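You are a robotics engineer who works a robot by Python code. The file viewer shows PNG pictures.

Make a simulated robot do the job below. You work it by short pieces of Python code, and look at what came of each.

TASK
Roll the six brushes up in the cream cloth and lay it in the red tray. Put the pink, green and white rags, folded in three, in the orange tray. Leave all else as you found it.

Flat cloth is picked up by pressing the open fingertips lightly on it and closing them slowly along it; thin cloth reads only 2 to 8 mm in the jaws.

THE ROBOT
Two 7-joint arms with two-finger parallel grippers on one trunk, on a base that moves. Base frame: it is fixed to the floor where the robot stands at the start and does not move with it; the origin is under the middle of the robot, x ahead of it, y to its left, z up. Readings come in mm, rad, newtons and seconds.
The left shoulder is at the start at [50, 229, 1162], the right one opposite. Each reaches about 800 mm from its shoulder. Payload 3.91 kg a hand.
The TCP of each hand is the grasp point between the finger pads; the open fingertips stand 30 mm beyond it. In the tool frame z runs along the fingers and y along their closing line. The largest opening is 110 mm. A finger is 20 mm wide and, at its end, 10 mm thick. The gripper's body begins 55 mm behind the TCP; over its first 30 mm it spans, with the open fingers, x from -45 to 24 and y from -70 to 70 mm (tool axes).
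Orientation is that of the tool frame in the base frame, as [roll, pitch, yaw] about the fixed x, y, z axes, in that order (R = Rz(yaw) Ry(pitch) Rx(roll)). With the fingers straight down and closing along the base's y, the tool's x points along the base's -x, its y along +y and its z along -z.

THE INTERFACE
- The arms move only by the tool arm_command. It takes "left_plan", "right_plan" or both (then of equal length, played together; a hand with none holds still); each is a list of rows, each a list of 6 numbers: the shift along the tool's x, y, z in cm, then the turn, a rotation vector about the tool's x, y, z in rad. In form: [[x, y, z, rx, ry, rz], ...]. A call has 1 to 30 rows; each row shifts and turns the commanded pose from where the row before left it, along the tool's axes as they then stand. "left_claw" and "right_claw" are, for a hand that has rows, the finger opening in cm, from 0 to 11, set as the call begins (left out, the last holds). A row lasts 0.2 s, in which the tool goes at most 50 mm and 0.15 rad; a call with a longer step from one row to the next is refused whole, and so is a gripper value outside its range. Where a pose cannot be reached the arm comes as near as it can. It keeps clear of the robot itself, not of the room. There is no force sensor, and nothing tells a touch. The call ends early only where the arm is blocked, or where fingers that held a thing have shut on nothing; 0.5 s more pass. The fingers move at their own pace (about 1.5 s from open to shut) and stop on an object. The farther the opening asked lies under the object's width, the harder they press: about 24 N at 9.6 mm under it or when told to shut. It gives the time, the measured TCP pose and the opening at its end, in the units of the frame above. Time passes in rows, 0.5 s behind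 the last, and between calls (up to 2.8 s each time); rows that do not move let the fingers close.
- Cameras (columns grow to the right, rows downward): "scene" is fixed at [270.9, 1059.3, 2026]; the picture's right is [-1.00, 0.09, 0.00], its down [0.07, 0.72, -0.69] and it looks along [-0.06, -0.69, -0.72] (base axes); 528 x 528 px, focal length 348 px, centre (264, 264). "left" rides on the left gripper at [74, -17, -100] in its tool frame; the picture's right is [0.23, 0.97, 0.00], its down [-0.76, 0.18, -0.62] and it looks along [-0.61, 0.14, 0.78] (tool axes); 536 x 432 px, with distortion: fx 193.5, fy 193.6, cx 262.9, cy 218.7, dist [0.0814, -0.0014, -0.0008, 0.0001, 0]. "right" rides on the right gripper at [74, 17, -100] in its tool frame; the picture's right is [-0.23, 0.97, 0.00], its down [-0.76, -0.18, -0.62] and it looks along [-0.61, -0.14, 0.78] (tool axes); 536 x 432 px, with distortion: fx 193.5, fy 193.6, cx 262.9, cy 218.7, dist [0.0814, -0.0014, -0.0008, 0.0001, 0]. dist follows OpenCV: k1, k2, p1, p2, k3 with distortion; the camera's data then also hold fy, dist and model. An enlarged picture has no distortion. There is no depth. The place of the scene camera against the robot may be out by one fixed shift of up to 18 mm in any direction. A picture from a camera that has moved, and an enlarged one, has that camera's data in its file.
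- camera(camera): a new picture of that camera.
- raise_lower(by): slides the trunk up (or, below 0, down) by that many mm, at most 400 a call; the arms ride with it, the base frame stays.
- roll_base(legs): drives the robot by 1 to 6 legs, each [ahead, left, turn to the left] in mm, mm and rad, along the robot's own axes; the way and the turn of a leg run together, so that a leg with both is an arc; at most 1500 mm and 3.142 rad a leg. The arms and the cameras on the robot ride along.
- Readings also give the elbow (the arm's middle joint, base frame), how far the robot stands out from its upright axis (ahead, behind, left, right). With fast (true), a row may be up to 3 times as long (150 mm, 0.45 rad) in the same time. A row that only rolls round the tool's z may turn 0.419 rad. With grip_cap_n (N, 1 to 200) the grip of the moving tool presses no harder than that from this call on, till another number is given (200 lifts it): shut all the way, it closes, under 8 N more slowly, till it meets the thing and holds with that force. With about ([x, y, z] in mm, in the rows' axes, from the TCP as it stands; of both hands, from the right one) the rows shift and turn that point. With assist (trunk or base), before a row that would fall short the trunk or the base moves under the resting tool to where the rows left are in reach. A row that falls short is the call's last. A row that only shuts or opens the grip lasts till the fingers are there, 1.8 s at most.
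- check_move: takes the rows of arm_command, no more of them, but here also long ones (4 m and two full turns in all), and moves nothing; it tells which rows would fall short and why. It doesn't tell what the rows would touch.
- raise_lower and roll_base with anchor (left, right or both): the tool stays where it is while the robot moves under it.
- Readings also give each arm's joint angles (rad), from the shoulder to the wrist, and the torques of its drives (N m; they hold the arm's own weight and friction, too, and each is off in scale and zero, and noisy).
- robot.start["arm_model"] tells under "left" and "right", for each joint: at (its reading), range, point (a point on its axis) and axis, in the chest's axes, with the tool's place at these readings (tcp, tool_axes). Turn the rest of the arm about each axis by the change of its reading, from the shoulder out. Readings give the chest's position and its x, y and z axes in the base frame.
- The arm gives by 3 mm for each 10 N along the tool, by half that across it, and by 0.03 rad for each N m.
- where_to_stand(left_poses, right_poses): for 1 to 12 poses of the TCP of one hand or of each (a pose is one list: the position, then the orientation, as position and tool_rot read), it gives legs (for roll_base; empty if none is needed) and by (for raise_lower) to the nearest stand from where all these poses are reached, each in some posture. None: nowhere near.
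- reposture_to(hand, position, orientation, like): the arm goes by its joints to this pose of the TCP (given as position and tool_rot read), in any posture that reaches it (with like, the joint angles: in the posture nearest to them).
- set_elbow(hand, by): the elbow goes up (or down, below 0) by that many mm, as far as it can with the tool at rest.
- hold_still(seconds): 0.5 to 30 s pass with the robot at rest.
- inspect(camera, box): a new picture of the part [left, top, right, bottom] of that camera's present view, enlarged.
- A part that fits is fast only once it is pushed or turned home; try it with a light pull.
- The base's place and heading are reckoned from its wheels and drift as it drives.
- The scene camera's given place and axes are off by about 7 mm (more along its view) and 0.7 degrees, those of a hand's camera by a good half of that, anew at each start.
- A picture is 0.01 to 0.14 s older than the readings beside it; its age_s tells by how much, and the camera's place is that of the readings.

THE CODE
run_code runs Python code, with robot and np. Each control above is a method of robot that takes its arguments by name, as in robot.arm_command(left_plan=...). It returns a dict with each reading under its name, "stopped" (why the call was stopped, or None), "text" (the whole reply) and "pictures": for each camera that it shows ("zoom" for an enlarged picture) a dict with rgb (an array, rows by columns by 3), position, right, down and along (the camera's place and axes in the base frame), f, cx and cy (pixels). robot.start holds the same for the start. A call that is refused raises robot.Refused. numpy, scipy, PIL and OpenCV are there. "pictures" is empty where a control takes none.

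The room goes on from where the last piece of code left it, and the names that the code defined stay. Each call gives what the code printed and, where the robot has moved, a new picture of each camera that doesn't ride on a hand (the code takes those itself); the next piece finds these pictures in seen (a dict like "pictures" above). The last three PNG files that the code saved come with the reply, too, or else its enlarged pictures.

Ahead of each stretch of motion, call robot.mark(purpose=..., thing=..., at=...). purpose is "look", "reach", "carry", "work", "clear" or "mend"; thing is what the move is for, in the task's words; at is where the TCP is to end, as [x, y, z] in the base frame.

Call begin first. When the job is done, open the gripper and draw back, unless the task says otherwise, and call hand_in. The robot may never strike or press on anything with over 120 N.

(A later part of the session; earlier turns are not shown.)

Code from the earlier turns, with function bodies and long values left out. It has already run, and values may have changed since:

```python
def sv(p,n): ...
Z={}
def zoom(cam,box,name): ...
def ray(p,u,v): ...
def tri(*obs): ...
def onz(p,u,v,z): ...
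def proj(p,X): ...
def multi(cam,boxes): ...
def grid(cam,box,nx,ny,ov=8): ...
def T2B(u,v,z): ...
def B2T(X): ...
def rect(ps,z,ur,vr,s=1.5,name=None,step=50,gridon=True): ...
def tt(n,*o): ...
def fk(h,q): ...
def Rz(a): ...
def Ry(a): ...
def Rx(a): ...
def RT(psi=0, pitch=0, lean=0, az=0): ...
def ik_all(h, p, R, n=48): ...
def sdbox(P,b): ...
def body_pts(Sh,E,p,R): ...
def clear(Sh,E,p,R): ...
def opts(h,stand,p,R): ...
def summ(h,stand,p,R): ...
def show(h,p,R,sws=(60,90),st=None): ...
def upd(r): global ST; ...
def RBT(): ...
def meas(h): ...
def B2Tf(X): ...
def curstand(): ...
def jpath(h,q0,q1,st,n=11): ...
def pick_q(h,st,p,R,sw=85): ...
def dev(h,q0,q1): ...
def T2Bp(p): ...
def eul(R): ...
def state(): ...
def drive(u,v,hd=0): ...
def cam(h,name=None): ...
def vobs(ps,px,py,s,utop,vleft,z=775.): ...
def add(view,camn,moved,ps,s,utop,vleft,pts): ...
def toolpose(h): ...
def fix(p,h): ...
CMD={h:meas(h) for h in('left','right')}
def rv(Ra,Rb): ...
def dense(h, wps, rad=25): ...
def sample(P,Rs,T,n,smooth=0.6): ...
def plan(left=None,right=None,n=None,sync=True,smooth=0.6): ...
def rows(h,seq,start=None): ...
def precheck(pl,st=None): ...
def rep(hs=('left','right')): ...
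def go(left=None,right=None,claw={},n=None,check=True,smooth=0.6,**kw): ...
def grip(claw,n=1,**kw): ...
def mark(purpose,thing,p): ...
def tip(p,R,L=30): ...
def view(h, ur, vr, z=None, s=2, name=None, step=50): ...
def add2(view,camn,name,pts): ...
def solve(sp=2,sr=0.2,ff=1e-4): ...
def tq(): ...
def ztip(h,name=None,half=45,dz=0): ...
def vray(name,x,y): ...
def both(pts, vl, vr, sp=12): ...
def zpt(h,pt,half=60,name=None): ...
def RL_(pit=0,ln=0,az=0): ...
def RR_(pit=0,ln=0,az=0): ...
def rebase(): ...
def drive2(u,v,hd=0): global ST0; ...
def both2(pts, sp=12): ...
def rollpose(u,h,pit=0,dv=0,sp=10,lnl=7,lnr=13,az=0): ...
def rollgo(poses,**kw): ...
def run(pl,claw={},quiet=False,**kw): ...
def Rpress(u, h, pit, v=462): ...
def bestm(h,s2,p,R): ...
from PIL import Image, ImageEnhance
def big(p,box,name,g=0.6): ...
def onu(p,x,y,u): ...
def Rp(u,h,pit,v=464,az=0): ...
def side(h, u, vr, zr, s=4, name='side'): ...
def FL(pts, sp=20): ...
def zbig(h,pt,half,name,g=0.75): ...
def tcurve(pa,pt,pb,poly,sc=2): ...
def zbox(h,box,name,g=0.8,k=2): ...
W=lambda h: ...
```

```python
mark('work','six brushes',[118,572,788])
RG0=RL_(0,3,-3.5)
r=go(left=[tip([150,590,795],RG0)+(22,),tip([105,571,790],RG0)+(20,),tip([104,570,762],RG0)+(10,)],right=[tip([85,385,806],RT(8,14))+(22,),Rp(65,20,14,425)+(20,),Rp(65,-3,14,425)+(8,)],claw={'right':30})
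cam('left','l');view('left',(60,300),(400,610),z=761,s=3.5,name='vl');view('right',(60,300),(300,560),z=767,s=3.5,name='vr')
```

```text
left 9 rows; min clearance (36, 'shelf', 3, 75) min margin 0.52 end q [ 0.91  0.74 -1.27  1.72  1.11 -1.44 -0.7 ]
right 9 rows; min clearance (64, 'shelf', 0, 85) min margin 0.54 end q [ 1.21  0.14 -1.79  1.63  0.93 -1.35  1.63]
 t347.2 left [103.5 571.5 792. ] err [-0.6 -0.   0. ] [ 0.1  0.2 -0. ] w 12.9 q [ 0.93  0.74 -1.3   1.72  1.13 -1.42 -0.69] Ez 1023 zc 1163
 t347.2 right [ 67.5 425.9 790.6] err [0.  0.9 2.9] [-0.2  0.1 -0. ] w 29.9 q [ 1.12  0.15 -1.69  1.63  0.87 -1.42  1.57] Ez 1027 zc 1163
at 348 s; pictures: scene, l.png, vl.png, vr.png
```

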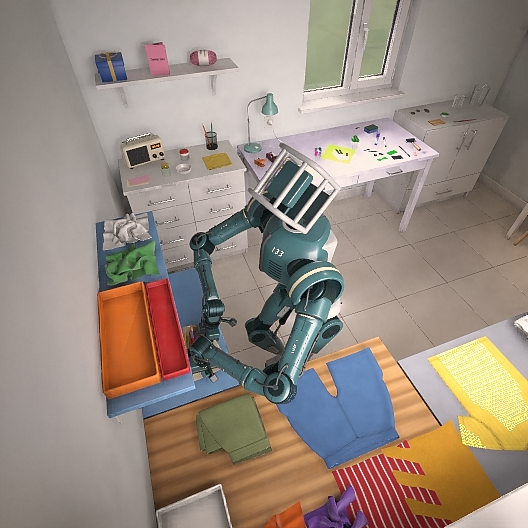

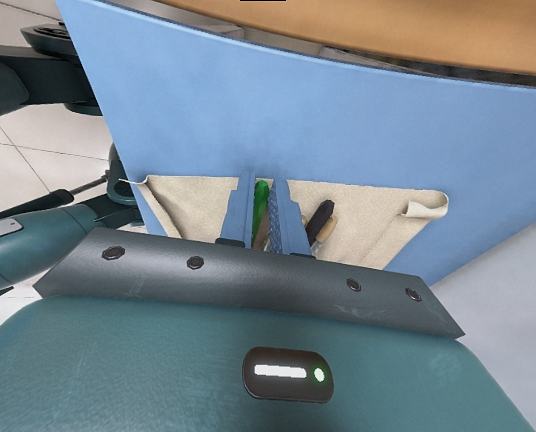

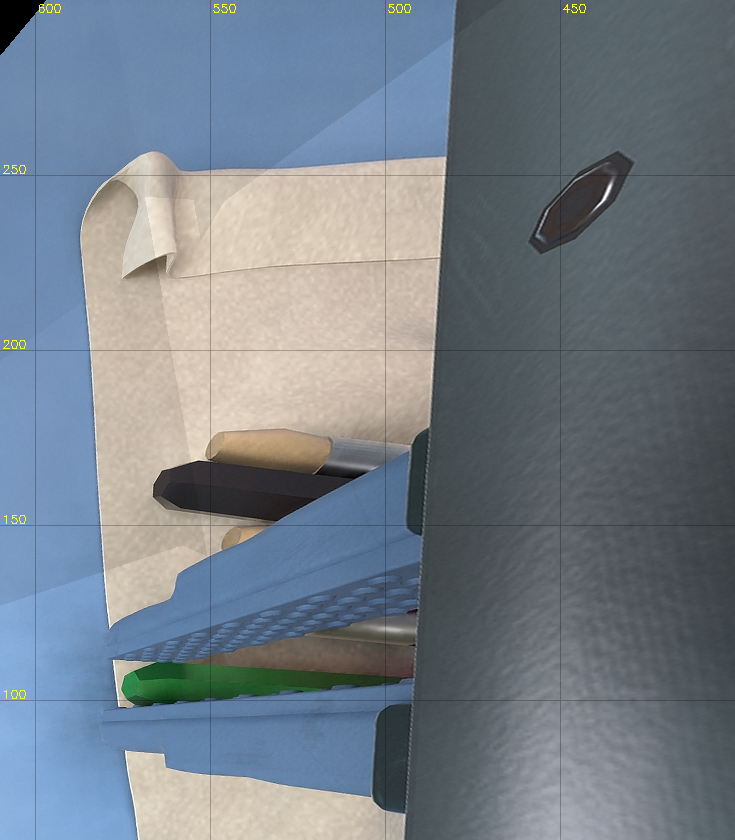

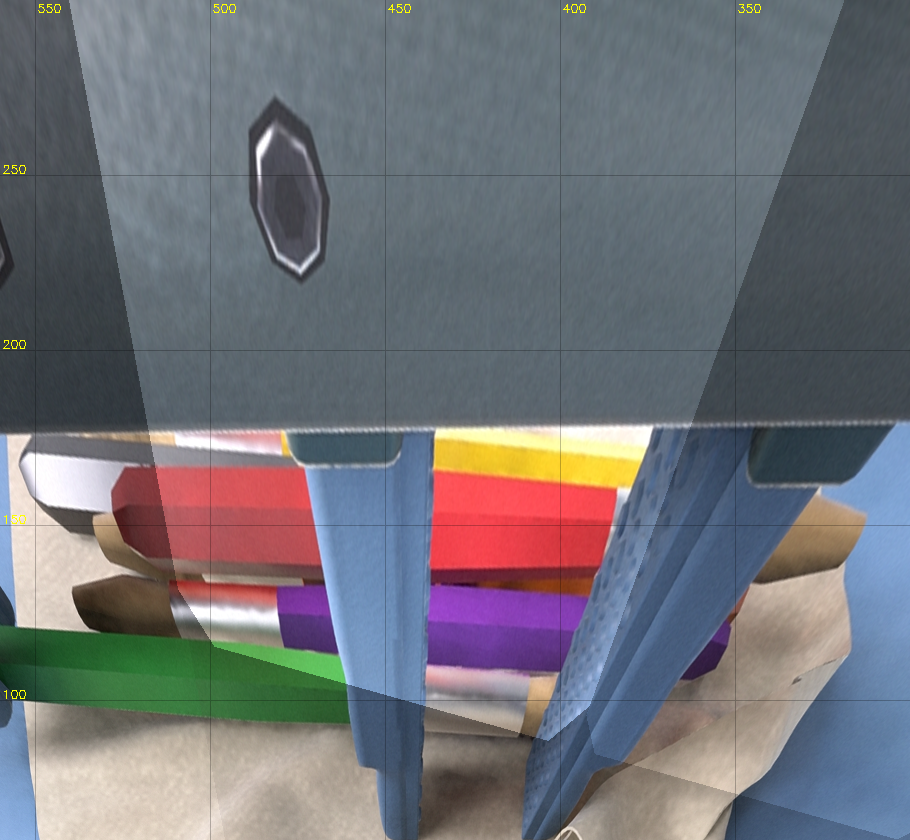

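```python
r=go(left=[tip([105,570,757],RG0)+(3,),tip([114,570,757],RL_(0,3,4.5))+(2.2,)],n=12)
view('right',(60,300),(300,560),z=767,s=3.5,name='vr');view('scene',(0,180),(280,620),z=760,s=3,name='vs');view('left',(60,300),(400,610),z=761,s=3.5,name='vl')
```

```text
left 14 rows; min clearance (77, 'shelf', 13, 75) min margin 0.57 end q [ 0.91  0.72 -1.27  1.67  1.1  -1.42 -0.59]
 t351.4 left [112.9 571.1 787.2] err [-0.9 -0.4  0.2] [ 0.3 -0.1 -0.2] w 12.9 q [ 0.92  0.72 -1.29  1.68  1.11 -1.42 -0.58] Ez 1019 zc 1163
at 352 s; pictures: scene, vr.png, vs.png, vl.png
```

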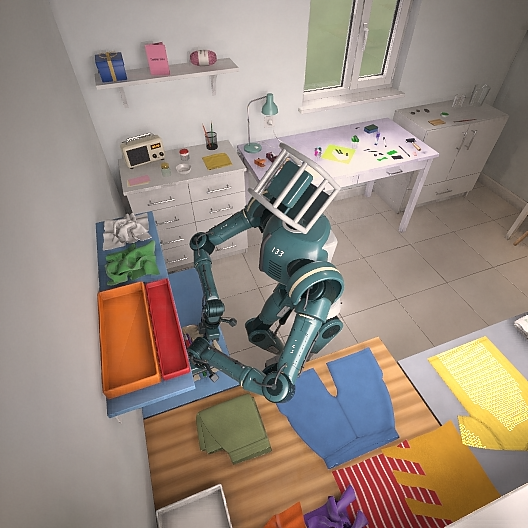

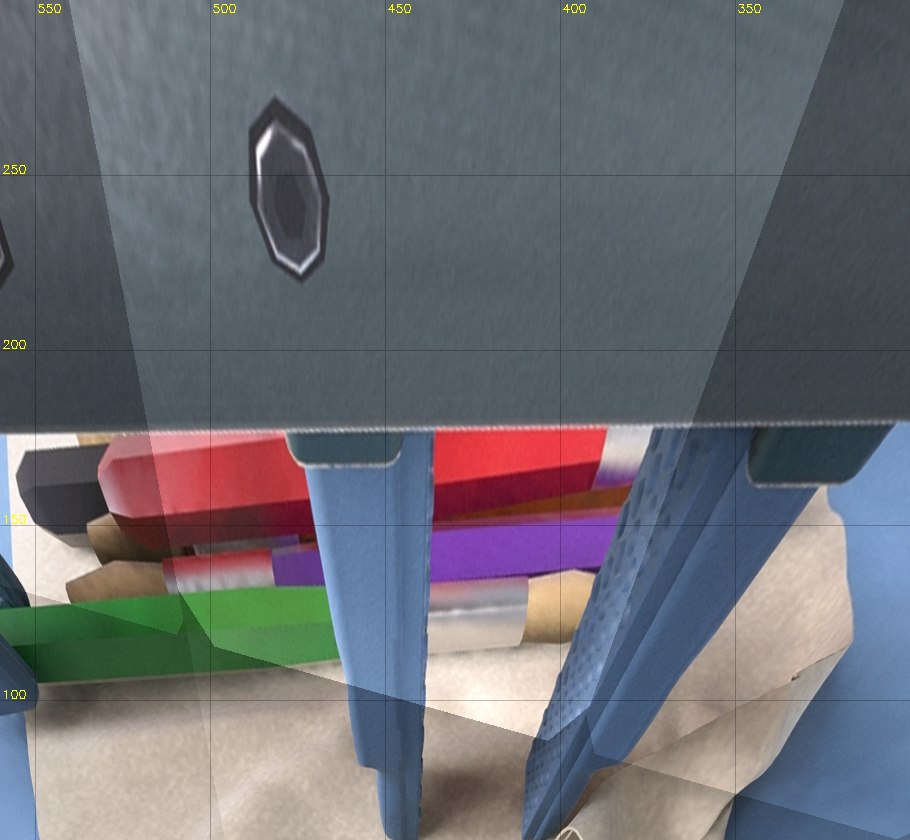

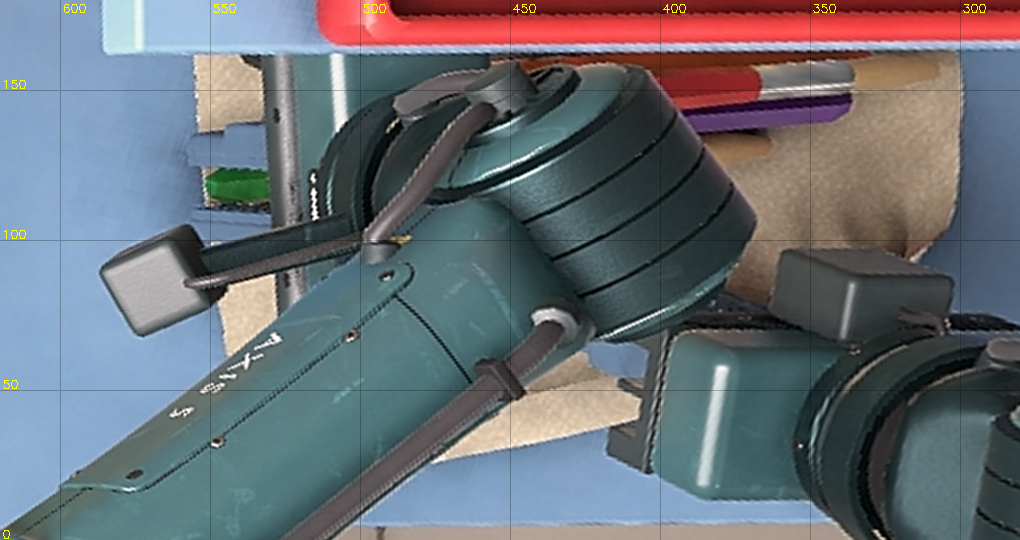

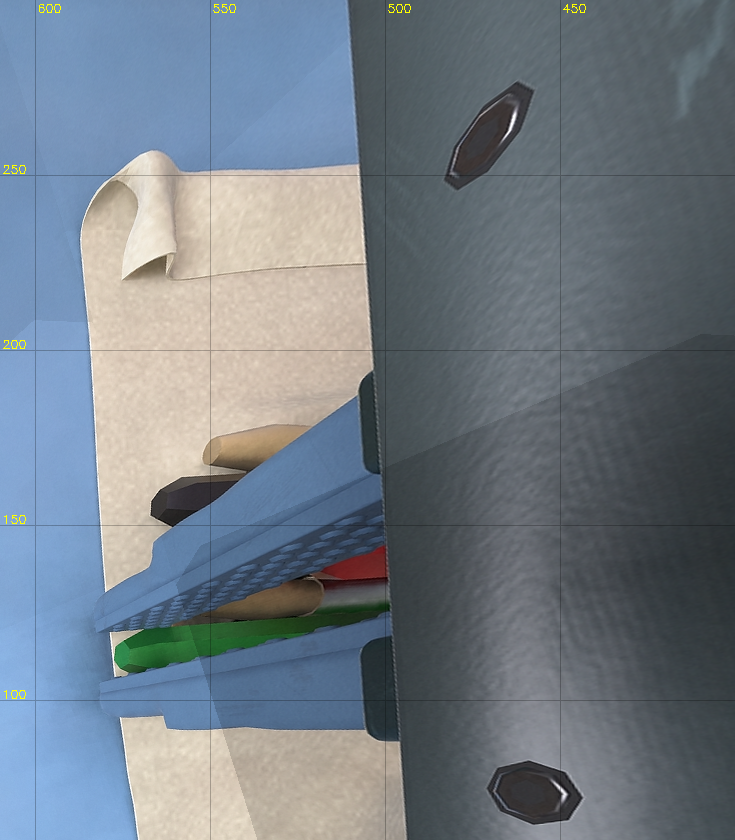

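```python
mark('carry','green brush',[156,548,825])
r=go(left=[tip([111,570,775],RL_(0,3,4.5))+(10,),tip([120,566,796],RL_(0,3,4.5))+(14,),tip([154,548,797],RL_(0,3,5))+(16,)],right=[Rp(66,22,14,420)+(14,),tip([90,370,812],RT(5,14))+(25,),tip([150,325,815],RT(5,16))+(30,)],claw={'right':36})
view('right',(100,320),(290,560),z=767,s=3.5,name='vr');view('left',(90,280),(400,610),z=761,s=3.5,name='vl');cam('right','r')
```

```text
left 7 rows; min clearance (33, 'shelf', 6, 75) min margin 0.52 end q [ 1.06  0.62 -1.3   1.55  1.19 -1.48 -0.59]
right 7 rows; min clearance (40, 'shelf', 6, 80) min margin 0.53 end q [ 1.19  0.43 -1.54  1.7   0.95 -1.41  1.22]
 t353.5 left [152.9 549.9 827.9] err [-0.9  0.3  0.9] [ 0.3  0.  -0.2] w 12.9 q [ 1.03  0.61 -1.25  1.56  1.16 -1.52 -0.6 ] Ez 1031 zc 1162
 t353.5 right [141.6 325.4 843.4] err [-0.1  0.4 -0.4] [-0.1  0.1 -0. ] w 36.0 q [ 1.26  0.43 -1.62  1.71  0.99 -1.36  1.25] Ez 1073 zc 1162
at 353 s; pictures: scene, vr.png, vl.png, r.png
```

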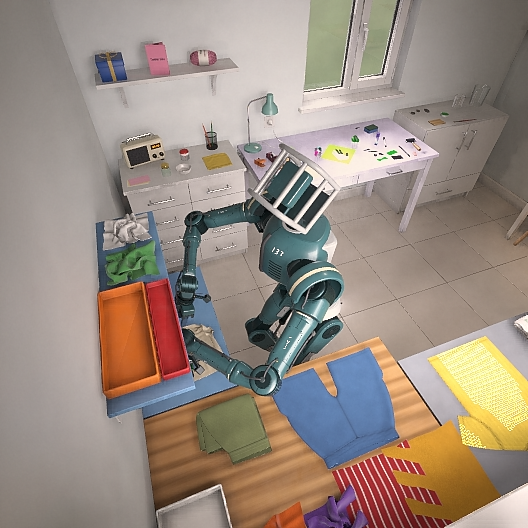

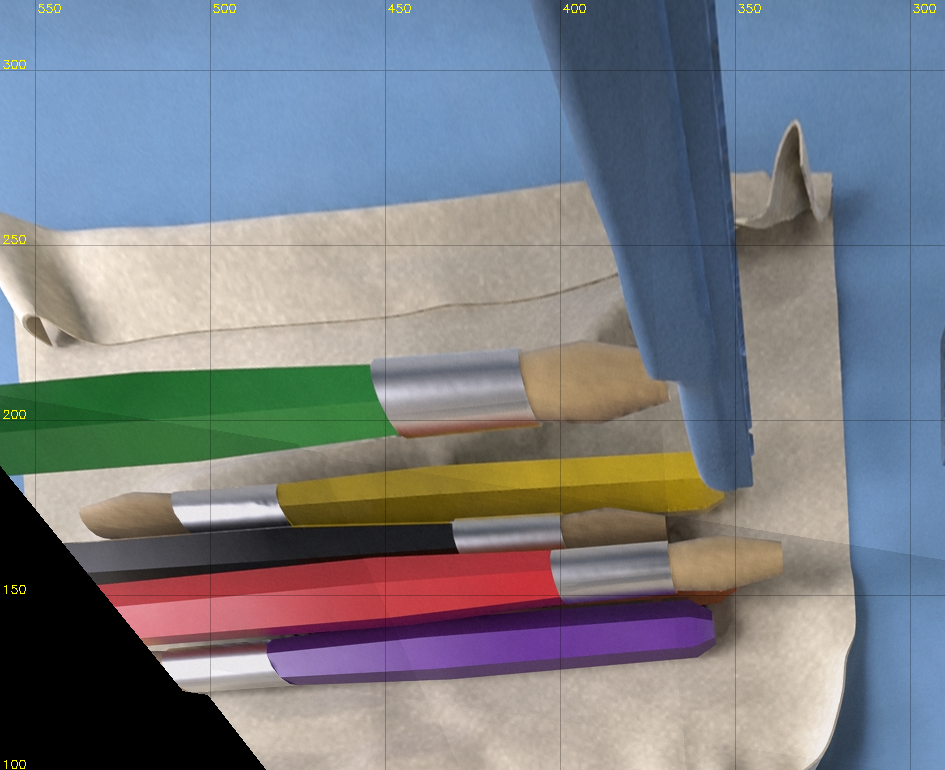

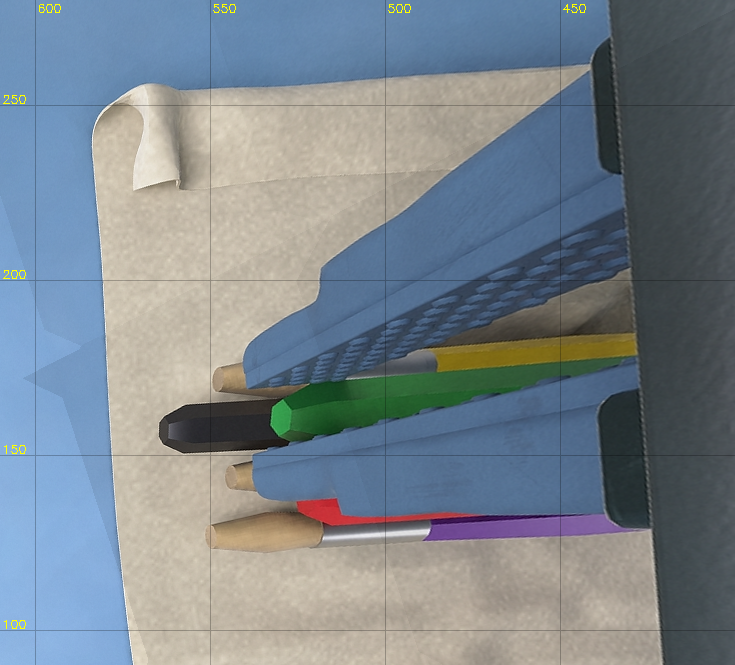

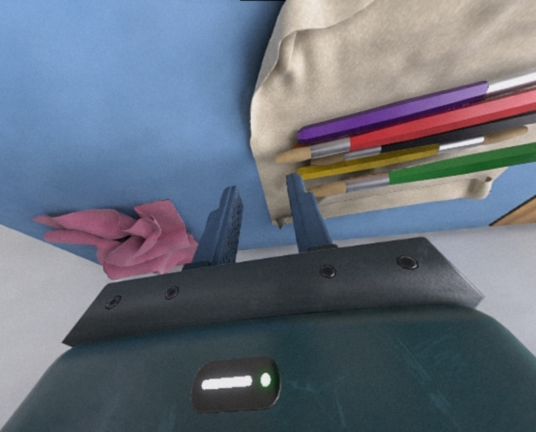

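```python
RG=RL_(0,3,5)
r=go(left=[tip([154.5,547,780],RG)+(8,),tip([154.5,547,768.5],RG)+(4,)])
if not r['stopped']:
    grip({'left':20},n=1,quiet=True)
    mark('work','black brush',[157,562,787])
    r=go(left=[tip([154.5,562,772],RG)+(8,),tip([156,586,770],RG)+(12,)],quiet=True)
    view('left',(90,280),(400,610),z=761,s=3.5,name='vl');view('right',(100,320),(290,560),z=767,s=3.5,name='vr')
```

```text
left 6 rows; min clearance (40, 'shelf', 0, 75) min margin 0.54 end q [ 1.02  0.6  -1.31  1.5   1.16 -1.43 -0.61]
 t355.0 left [153.4 548.6 799.2] err [-0.9  0.1  0.7] [ 0.2  0.  -0.2] w 12.9 q [ 0.99  0.59 -1.27  1.51  1.13 -1.46 -0.62] Ez 1019 zc 1162
left 4 rows; min clearance (59, 'shelf', 1, 75) min margin 0.57 end q [ 0.98  0.68 -1.25  1.52  1.16 -1.44 -0.7 ]
at 357 s; pictures: scene, vl.png, vr.png
```

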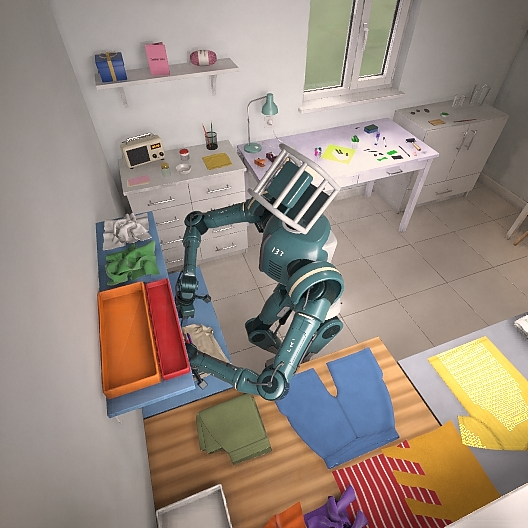

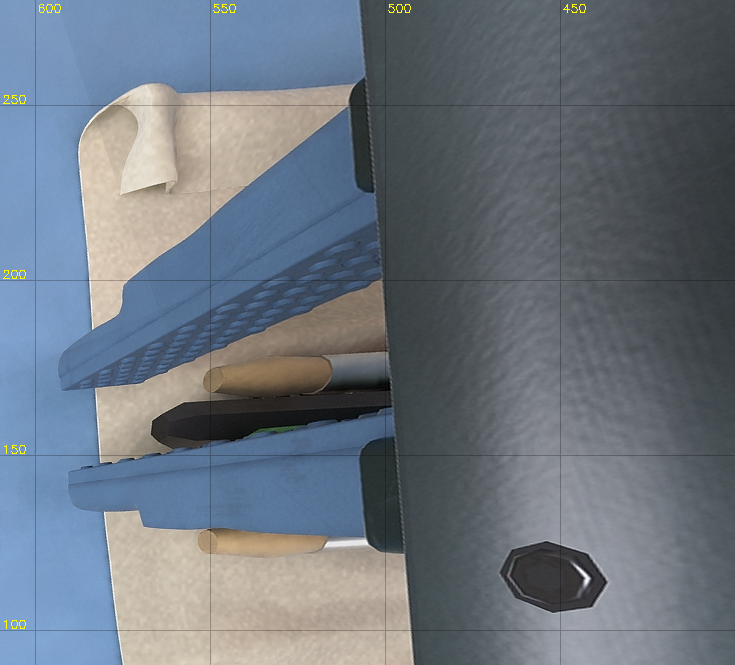

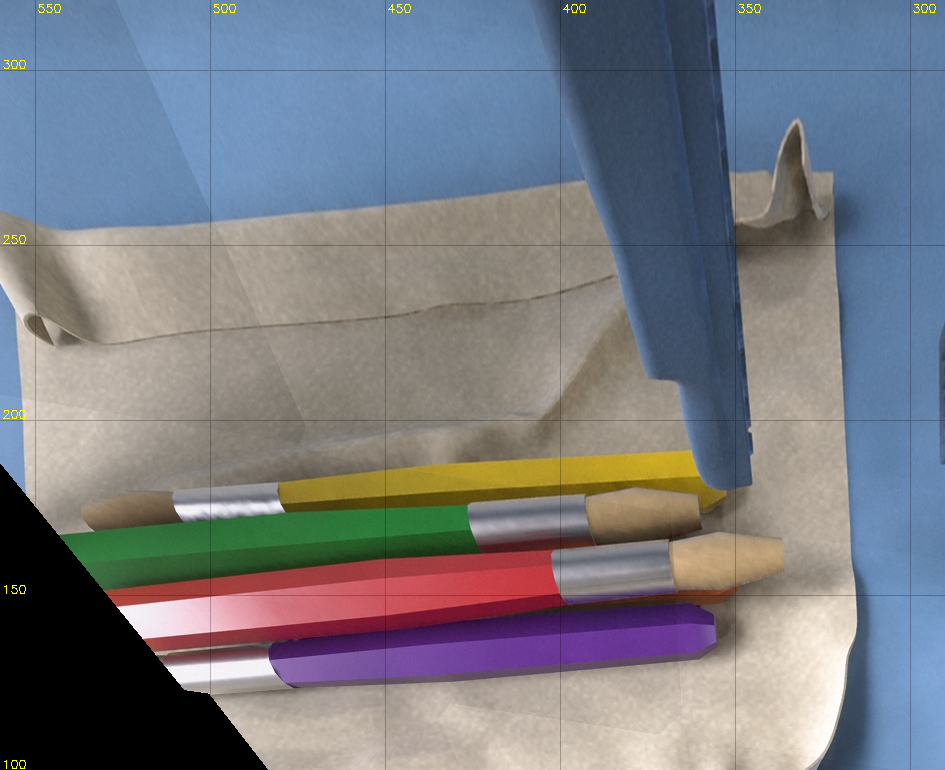

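```python
RG=RL_(0,0,4)
r=go(left=[tip([156.5,585,758],RG)+(6,),tip([158,561,757.5],RG)+(5,)],claw={'left':0},smooth=0.3)
mark('reach','far flap of the cream cloth',[240,450,805])
RA=RT(0,10,0,4)
r=go(left=[tip([157,572,762],RG)+(6,),tip([165,580,795],RL_(4,0,10))+(16,),tip([232,567,790],RA)+(25,),tip([238,566,778],RA)+(12,)],right=[CMD['right'],tip([200,328,812],RT(3,16,0,2))+(25,),tip([255,333,798],RA)+(25,),tip([259,334,786],RA)+(12,)],claw={'left':32,'right':32})
view('left',(205,285),(525,605),z=761,s=6,name='vl');view('right',(225,305),(295,375),z=769,s=6,name='vr')
```

```text
left 7 rows; min clearance (66, 'shelf', 0, 75) min margin 0.55 end q [ 1.01  0.59 -1.31  1.46  1.12 -1.45 -0.65]
 t358.7 left [157.8 561.1 787.2] err [-0.2  0.1 -0.3] [-0.2 -0.  -0.1] w 0.0 q [ 0.98  0.58 -1.28  1.46  1.1  -1.46 -0.66] Ez 1017 zc 1162
left 17 rows; min clearance (36, 'shelf', 4, 75) min margin 0.52 end q [ 1.09  0.51 -1.31  1.28  1.04 -1.34  0.83]
right 17 rows; min clearance (19, 'shelf', 14, 85) min margin 0.56 end q [ 1.27  0.16 -1.58  0.97  1.23 -1.23  0.8 ]
 t363.8 left [232.2 566.4 807.7] err [-0.6  0.8  0.2] [0.  0.1 0. ] w 32.0 q [ 0.94  0.46 -1.06  1.28  0.87 -1.46  0.75] Ez 1002 zc 1162
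 t363.8 right [253.3 334.6 814.2] err [-0.5  0.9 -1.3] [ 0.1 -0.1  0.1] w 32.0 q [ 1.24  0.16 -1.53  0.98  1.18 -1.25  0.79] Ez 1063 zc 1162
at 364 s; pictures: scene, vl.png, vr.png
```

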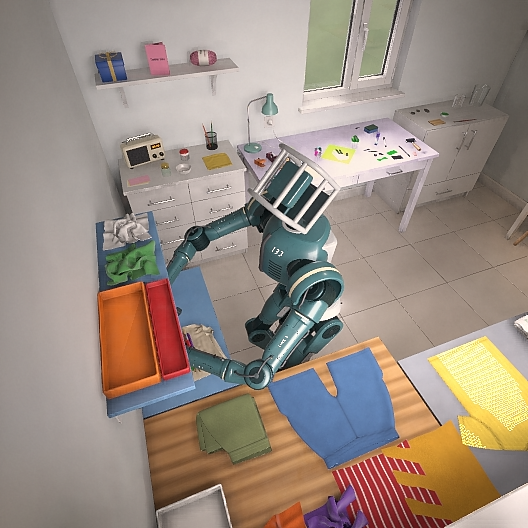

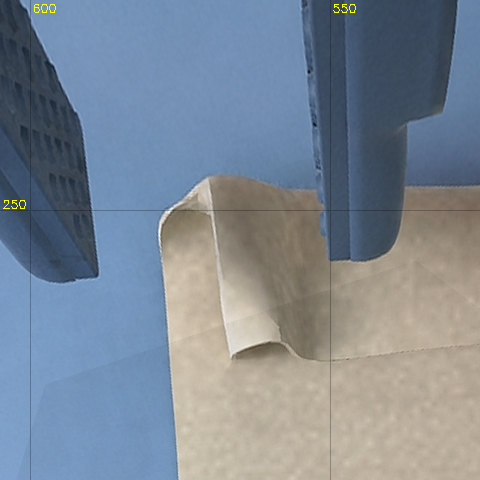

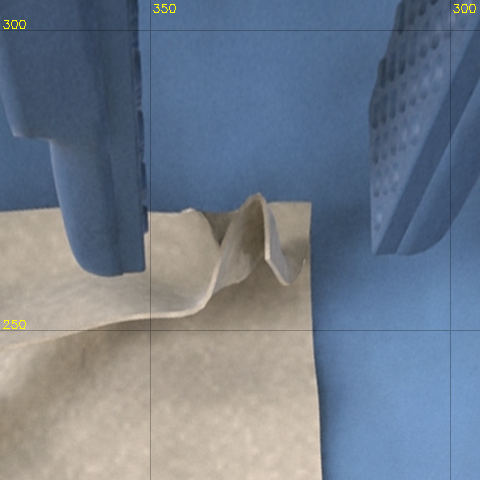

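```python
RA=RT(0,8,0,4)
r=go(left=[tip([236.5,562.5,764],RA)+(8,),tip([236.5,562.5,755.7],RA)+(4,)],right=[tip([259,332,774],RA)+(8,),tip([259,332,766.5],RA)+(4,)],claw={'left':28,'right':28})
if not r['stopped']:
    grip({'left':0,'right':0},n=5,grip_cap_n=7,quiet=True);grip({'left':0,'right':0},n=1,grip_cap_n=200)
    mark('work','far flap of the cream cloth',[110,450,790])
    r=go(**FL([(234,564,254,332,20,10,8),(222,565,238,331,45,16,12)]))
    cam('left','l');cam('right','r')
```

```text
left 4 rows; min clearance (62, 'shelf', 0, 60) min margin 0.54 end q [ 0.92  0.41 -1.04  1.2   0.85 -1.44  0.71]
right 4 rows; min clearance (33, 'shelf', 0, 80) min margin 0.52 end q [ 1.21  0.12 -1.5   0.87  1.18 -1.25  0.72]
 t365.1 left [231.3 562.5 785.2] err [-1.   0.3 -0.2] [0.1 0.1 0. ] w 27.9 q [ 0.93  0.42 -1.07  1.2   0.87 -1.43  0.72] Ez 996 zc 1162
 t365.1 right [254.7 332.2 795.5] err [-0.1  0.5 -0.7] [-0.1 -0.   0.1] w 27.9 q [ 1.22  0.12 -1.52  0.87  1.2  -1.24  0.72] Ez 1055 zc 1162
 t368.5 left [231.5 562.5 785.2] err [-0.8  0.3 -0.2] [-0.   0.1  0. ] w 6.5 q [ 0.93  0.42 -1.07  1.2   0.87 -1.43  0.72] Ez 996 zc 1162
 t368.5 right [254.3 332.2 795.3] err [-0.5  0.5 -0.9] [ 0.1 -0.   0.1] w 1.7 q [ 1.21  0.12 -1.52  0.88  1.2  -1.24  0.73] Ez 1054 zc 1162
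left 5 rows; min clearance (42, 'shelf', 4, 60) min margin 0.54 end q [ 0.86  0.54 -1.    1.5   0.77 -1.46  0.77]
right 5 rows; min clearance (30, 'shelf', 4, 80) min margin 0.54 end q [ 1.22  0.28 -1.5   1.27  1.02 -1.3   1.05]
 t370.0 left [213.4 564.8 825.8] err [-0.3 -0.2  0.5] [ 0.   0.1 -0.4] w 6.8 q [ 0.91  0.56 -1.07  1.51  0.82 -1.43  0.8 ] Ez 1003 zc 1162
 t370.0 right [229.8 332.1 831.7] err [ 0.1  1.1 -1.3] [ 0.3 -0.1  0.2] w 1.7 q [ 1.26  0.28 -1.58  1.27  1.07 -1.25  1.07] Ez 1070 zc 1162
at 370 s; pictures: scene, l.png, r.png
```

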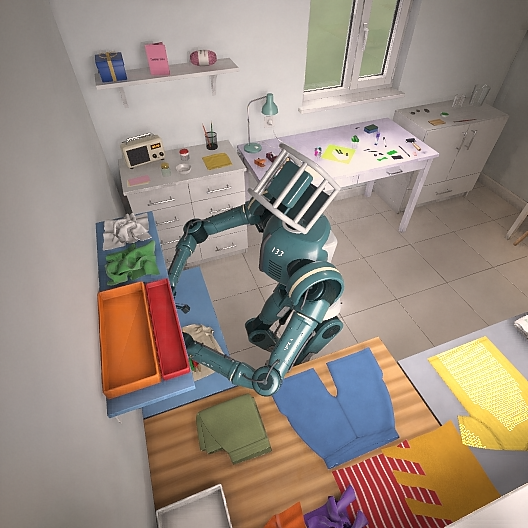

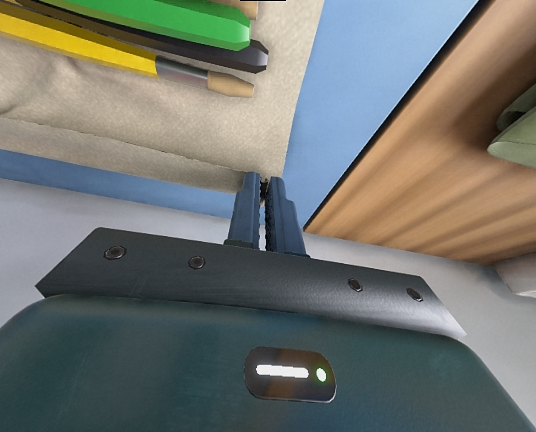

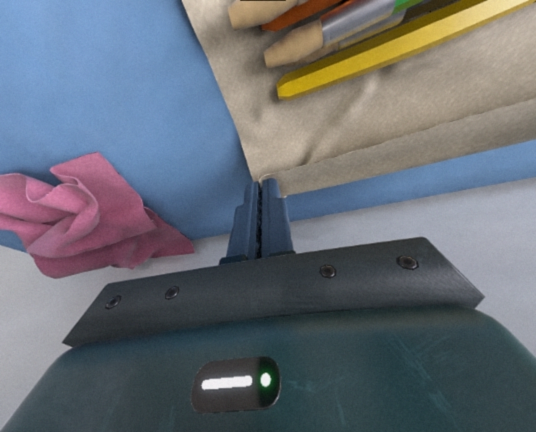

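```python
r=go(**FL([(188,565,202,330,76,22,14),(152,565,166,329,68,26,14),(124,565,138,329,42,30,12),(114,565,128,329,24,32,8)]))
cam('left','l');cam('right','r');view('scene',(0,180),(280,620),z=765,s=3,name='vs')
```

```text
left 13 rows; min clearance (27, 'shelf', 2, 65) min margin 0.45 end q [ 0.55  0.79 -1.09  2.06  0.33 -1.34  1.15]
right 13 rows; min clearance (16, 'shelf', 2, 85) min margin 0.63 end q [ 1.16  0.45 -1.76  1.88  0.52 -1.35  1.64]
 t373.1 left [ 97.4 564.8 802. ] err [-0.7 -0.2  1.1] [-0.4  0.1 -0.5] w 6.5 q [ 0.61  0.82 -1.16  2.07  0.35 -1.31  1.19] Ez 982 zc 1163
 t373.1 right [111.8 330.8 809.1] err [-0.3  1.8  0.5] [0.4 0.1 0.1] w 1.7 q [ 1.16  0.45 -1.75  1.88  0.52 -1.35  1.64] Ez 1043 zc 1163
at 373 s; pictures: scene, l.png, r.png, vs.png
```

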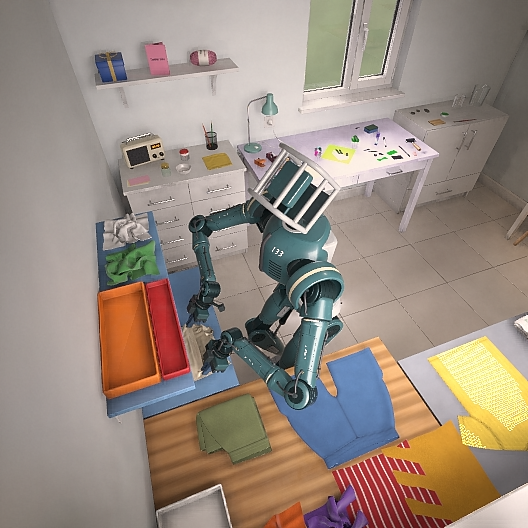

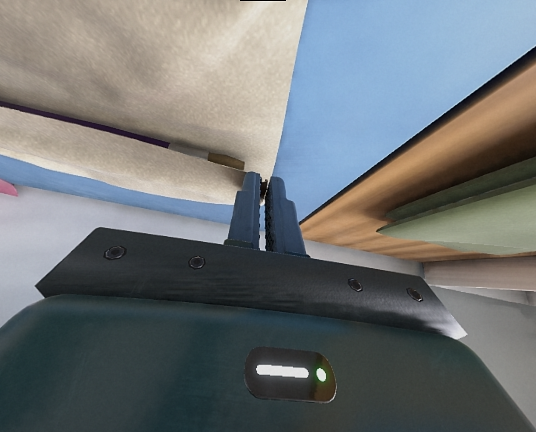

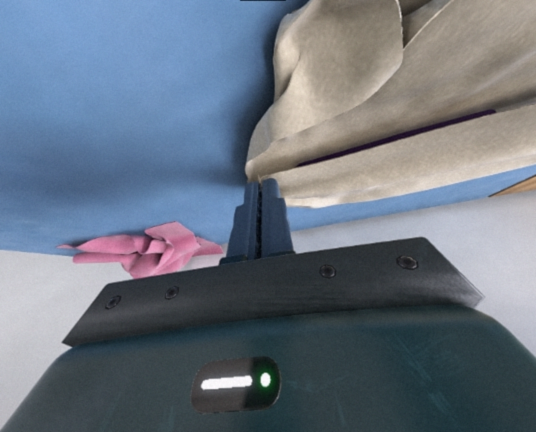

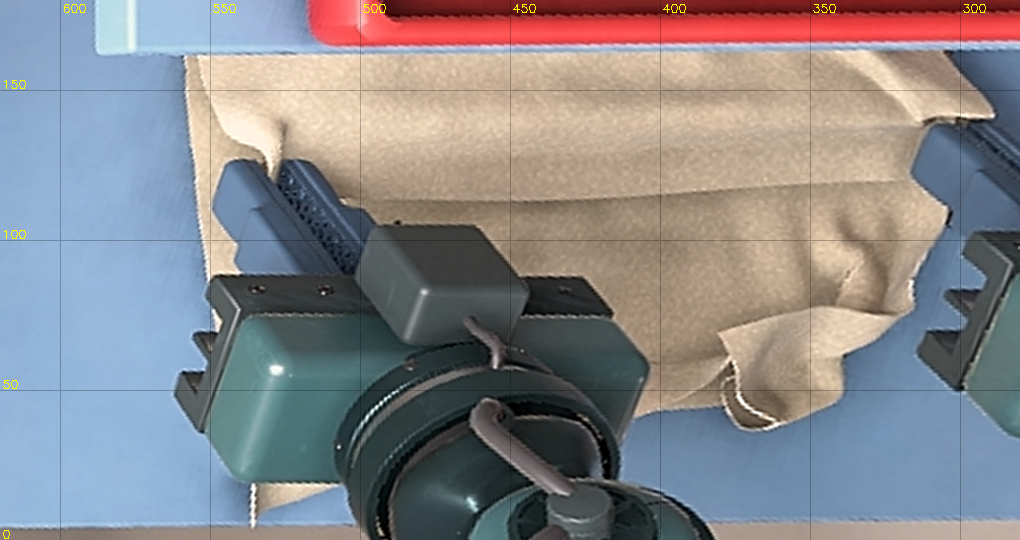

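```python
r=go(**FL([(116,565,130,329,11,32,5)]),quiet=True)
grip({'left':22,'right':18},n=1,quiet=True)
mark('reach','near flap of the cream cloth',[40,460,820])
r=go(left=[tip([110,566,790],RT(0,26))+(16,),tip([40,552,795],RT(0,4,0,8))+(25,)],right=[tip([124,328,798],RT(0,26))+(16,),tip([62,372,803],RT(0,4))+(25,)],claw={'left':30,'right':30})
view('left',(-10,150),(470,600),z=756,s=5,name='vl');view('right',(20,180),(300,440),z=765,s=5,name='vr');view('scene',(0,180),(280,620),z=765,s=3,name='vs')
```

```text
left 3 rows; min clearance (55, 'table', 2, 70) min margin 0.46 end q [ 0.63  0.81 -1.22  2.02  0.33 -1.28  1.22]
right 3 rows; min clearance (61, 'table', 2, 85) min margin 0.65 end q [ 1.14  0.44 -1.77  1.84  0.5  -1.32  1.64]
left 5 rows; min clearance (76, 'wood', 0, 70) min margin 0.39 end q [ 0.81  0.78 -1.21  2.06  0.95 -1.61  1.31]
right 5 rows; min clearance (71, 'shelf', 4, 85) min margin 0.59 end q [ 1.27  0.32 -1.69  1.76  1.18 -1.42  1.49]
 t376.6 left [ 37.7 552.4 825.6] err [-0.2  0.7  0.7] [ 0.3 -0.1 -0.2] w 29.6 q [ 0.7   0.74 -1.07  2.07  0.89 -1.7   1.25] Ez 983 zc 1161
 t376.6 right [ 60.  372.9 831.9] err [ 0.1  0.9 -1. ] [ 0.  -0.   0.1] w 29.6 q [ 1.19  0.32 -1.59  1.76  1.12 -1.49  1.46] Ez 1050 zc 1161
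at 377 s; pictures: scene, vl.png, vr.png, vs.png
```

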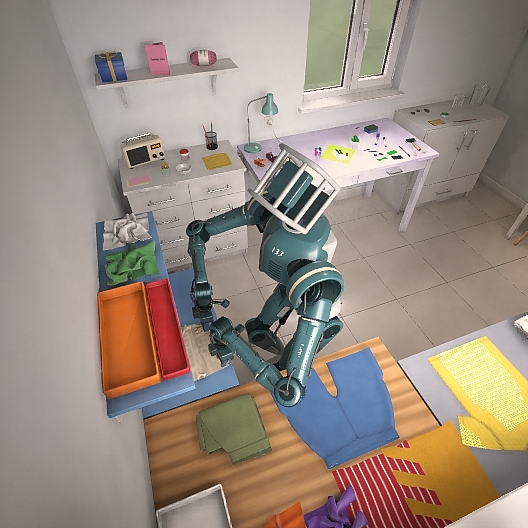

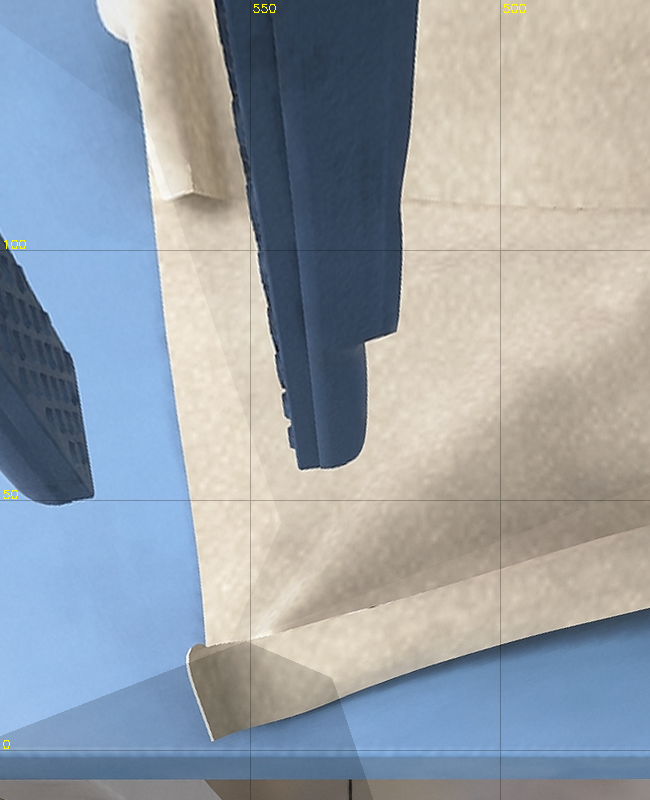

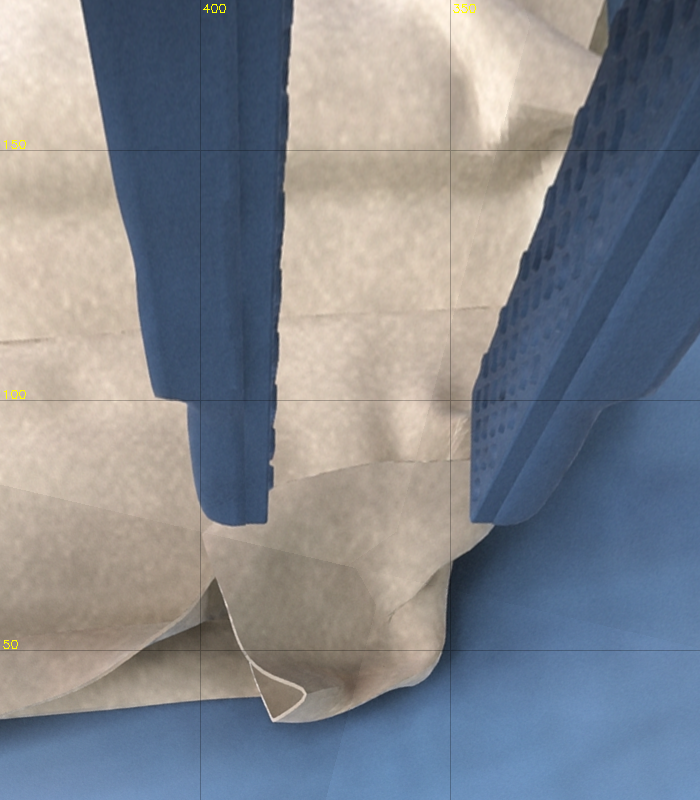

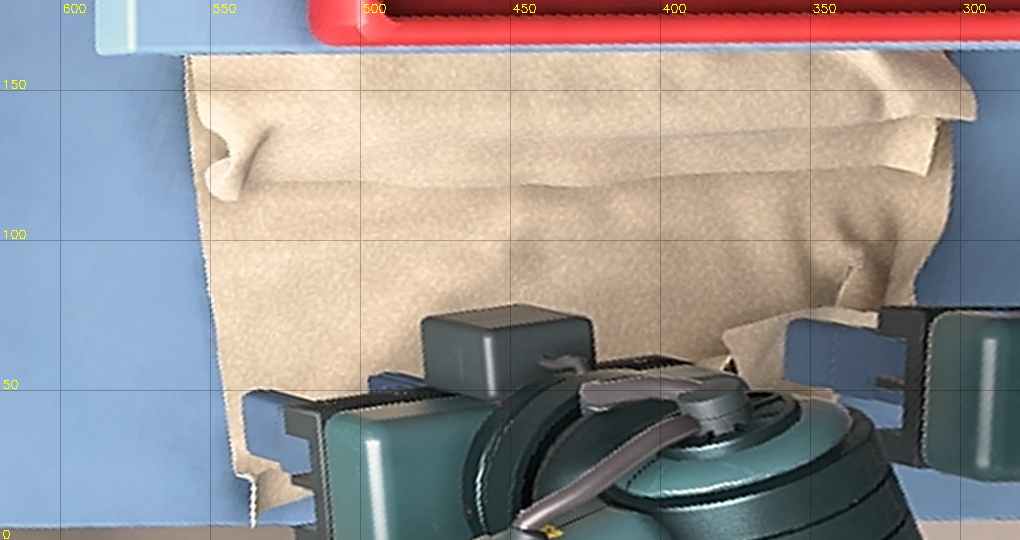

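```python
zbig('left',(15,550,758),30,'l0',1.0);zbig('right',(55,385,770),42,'r0',1.0)
r=go(left=[tip([13,551,778],RT(-29,2))+(14,)],right=[tip([56,386,795],RT(45,2))+(16,)],claw={'left':34,'right':36})
zbig('left',(15,550,758),34,'l1',1.0);zbig('right',(55,385,770),46,'r1',1.0)
Image.fromarray(np.vstack([np.hstack([Z['l0']['rgb'][:432],Z['l1']['rgb'][:432]]),np.hstack([Z['r0']['rgb'][:432],Z['r1']['rgb'][:432]])])).save('m.png');print([Z[k]['rgb'].shape for k in ('l0','l1','r0','r1')])
```

```text
left 10 rows; min clearance (95, 'shelf', 0, 65) min margin 0.33 end q [ 0.66  0.77 -1.12  2.1   0.89 -1.65  0.65]
right 10 rows; min clearance (71, 'shelf', 0, 80) min margin 0.52 end q [ 1.2   0.28 -1.62  1.72  1.16 -1.47  0.68]
 t379.1 left [ 11.  551.7 808.4] err [-0.9  0.7  0.4] [ 0.1  0.1 -0.3] w 33.7 q [ 0.73  0.79 -1.19  2.1   0.92 -1.61  0.68] Ez 994 zc 1162
 t379.1 right [ 55.4 386.4 823.6] err [ 0.4  0.4 -1.4] [-0.1 -0.1  0.2] w 35.7 q [ 1.26  0.27 -1.69  1.71  1.2  -1.42  0.7 ] Ez 1066 zc 1162
[(434, 536, 3), (434, 536, 3), (434, 536, 3), (434, 536, 3)]
at 379 s; pictures: scene, l1.png, r1.png, m.png
```

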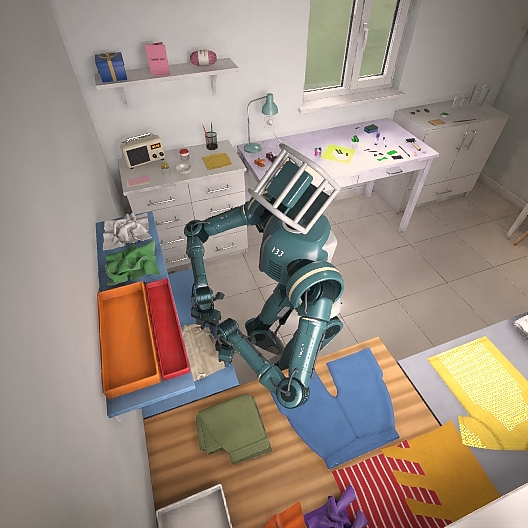

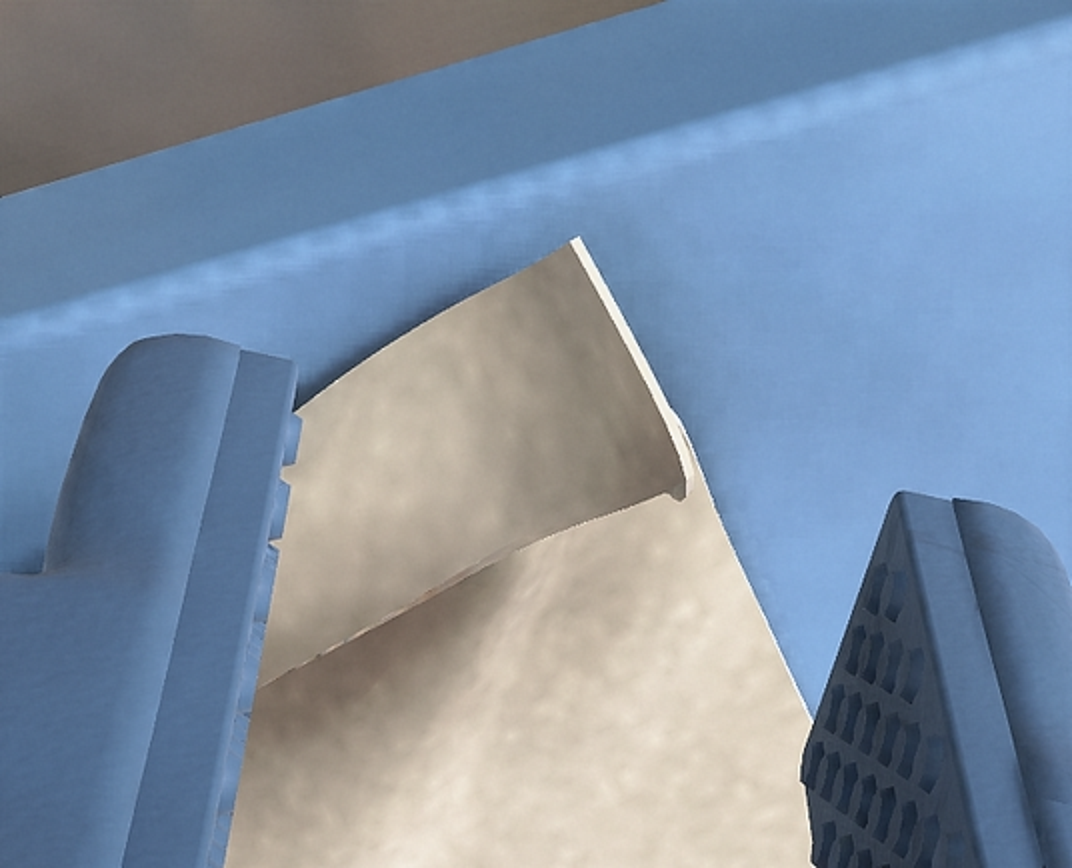

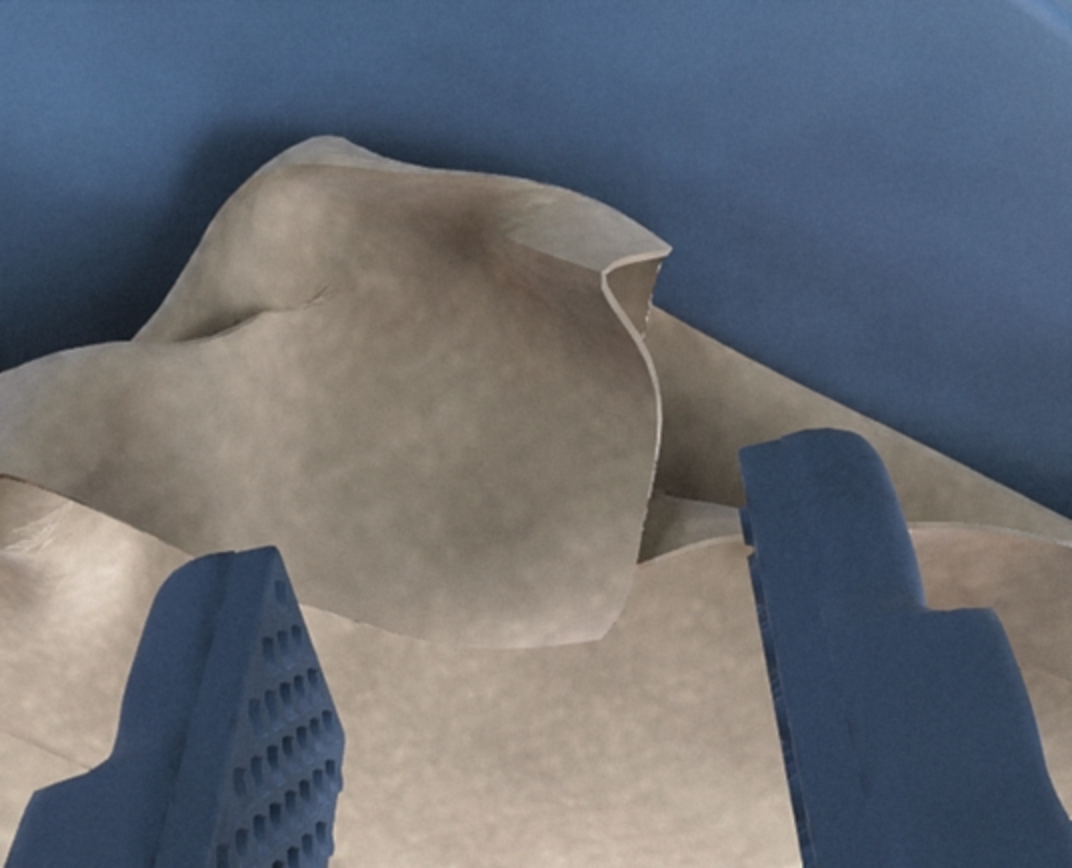

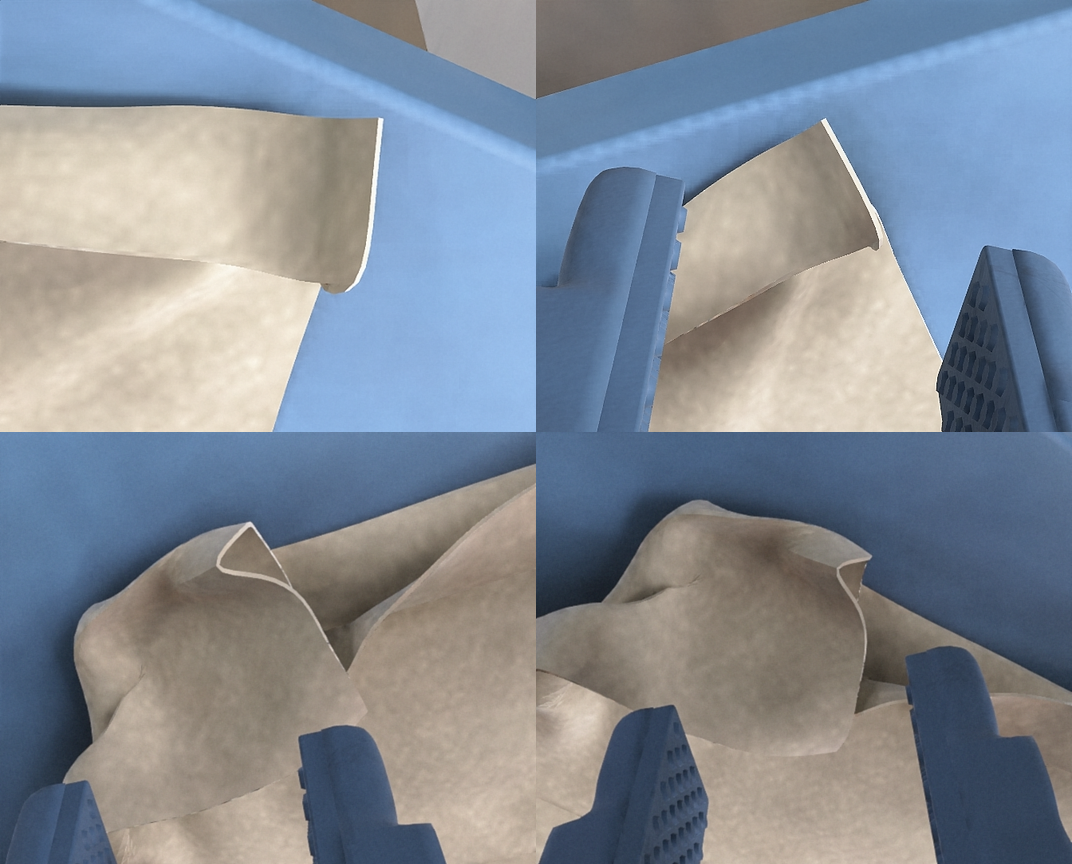

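```python
tt('L tip',(Z['l0'],381,119),(Z['l1'],576/2,239/2))
tt('L inner',(Z['l0'],338,291),(Z['l1'],680/2,497/2))
tt('R tip',(Z['r0'],366,711-432),(Z['r1'],603/2,638/2))
tt('R pleat',(Z['r0'],249,523-432),(Z['r1'],670/2,248/2))
tt('R kink',(Z['r0'],220,568-432),(Z['r1'],604/2,272/2))
for pt in ((660,400),(560,647),(400,632),(300,603)): print(pt,[B2T(onz(Z['r1'],pt[0]/2,pt[1]/2,z)) for z in (768,776)])
```

```text
L tip [325.3 407.4 761.4] T [  0.5 556.5 761.4] [0.0, 0.0]
L inner [340.6 413.7 766.5] T [ 16.9 558.7 766.5] [0.0, 0.0]
R tip [427.7 271.1 779.2] T [ 65.  398.7 779.2] [0.1, 0.1]
R pleat [401.8 250.6 768.5] T [ 34.7 385.4 768.5] [0.1, 0.1]
R kink [405.4 246.  776.6] T [ 37.1 380.  776.6] [0.2, 0.2]
(660, 400) [array([ 47. , 392.9, 768. ]), array([ 43.9, 390.4, 776. ])]
(560, 647) [array([ 74.6, 399.8, 768. ]), array([ 70., 397., 776.])]
(400, 632) [array([ 81.8, 385.5, 768. ]), array([ 76.9, 383.3, 776. ])]
(300, 603) [array([ 84.2, 375.4, 768. ]), array([ 79.2, 373.9, 776. ])]
at 379 s; pictures: none, as the robot has not moved
```

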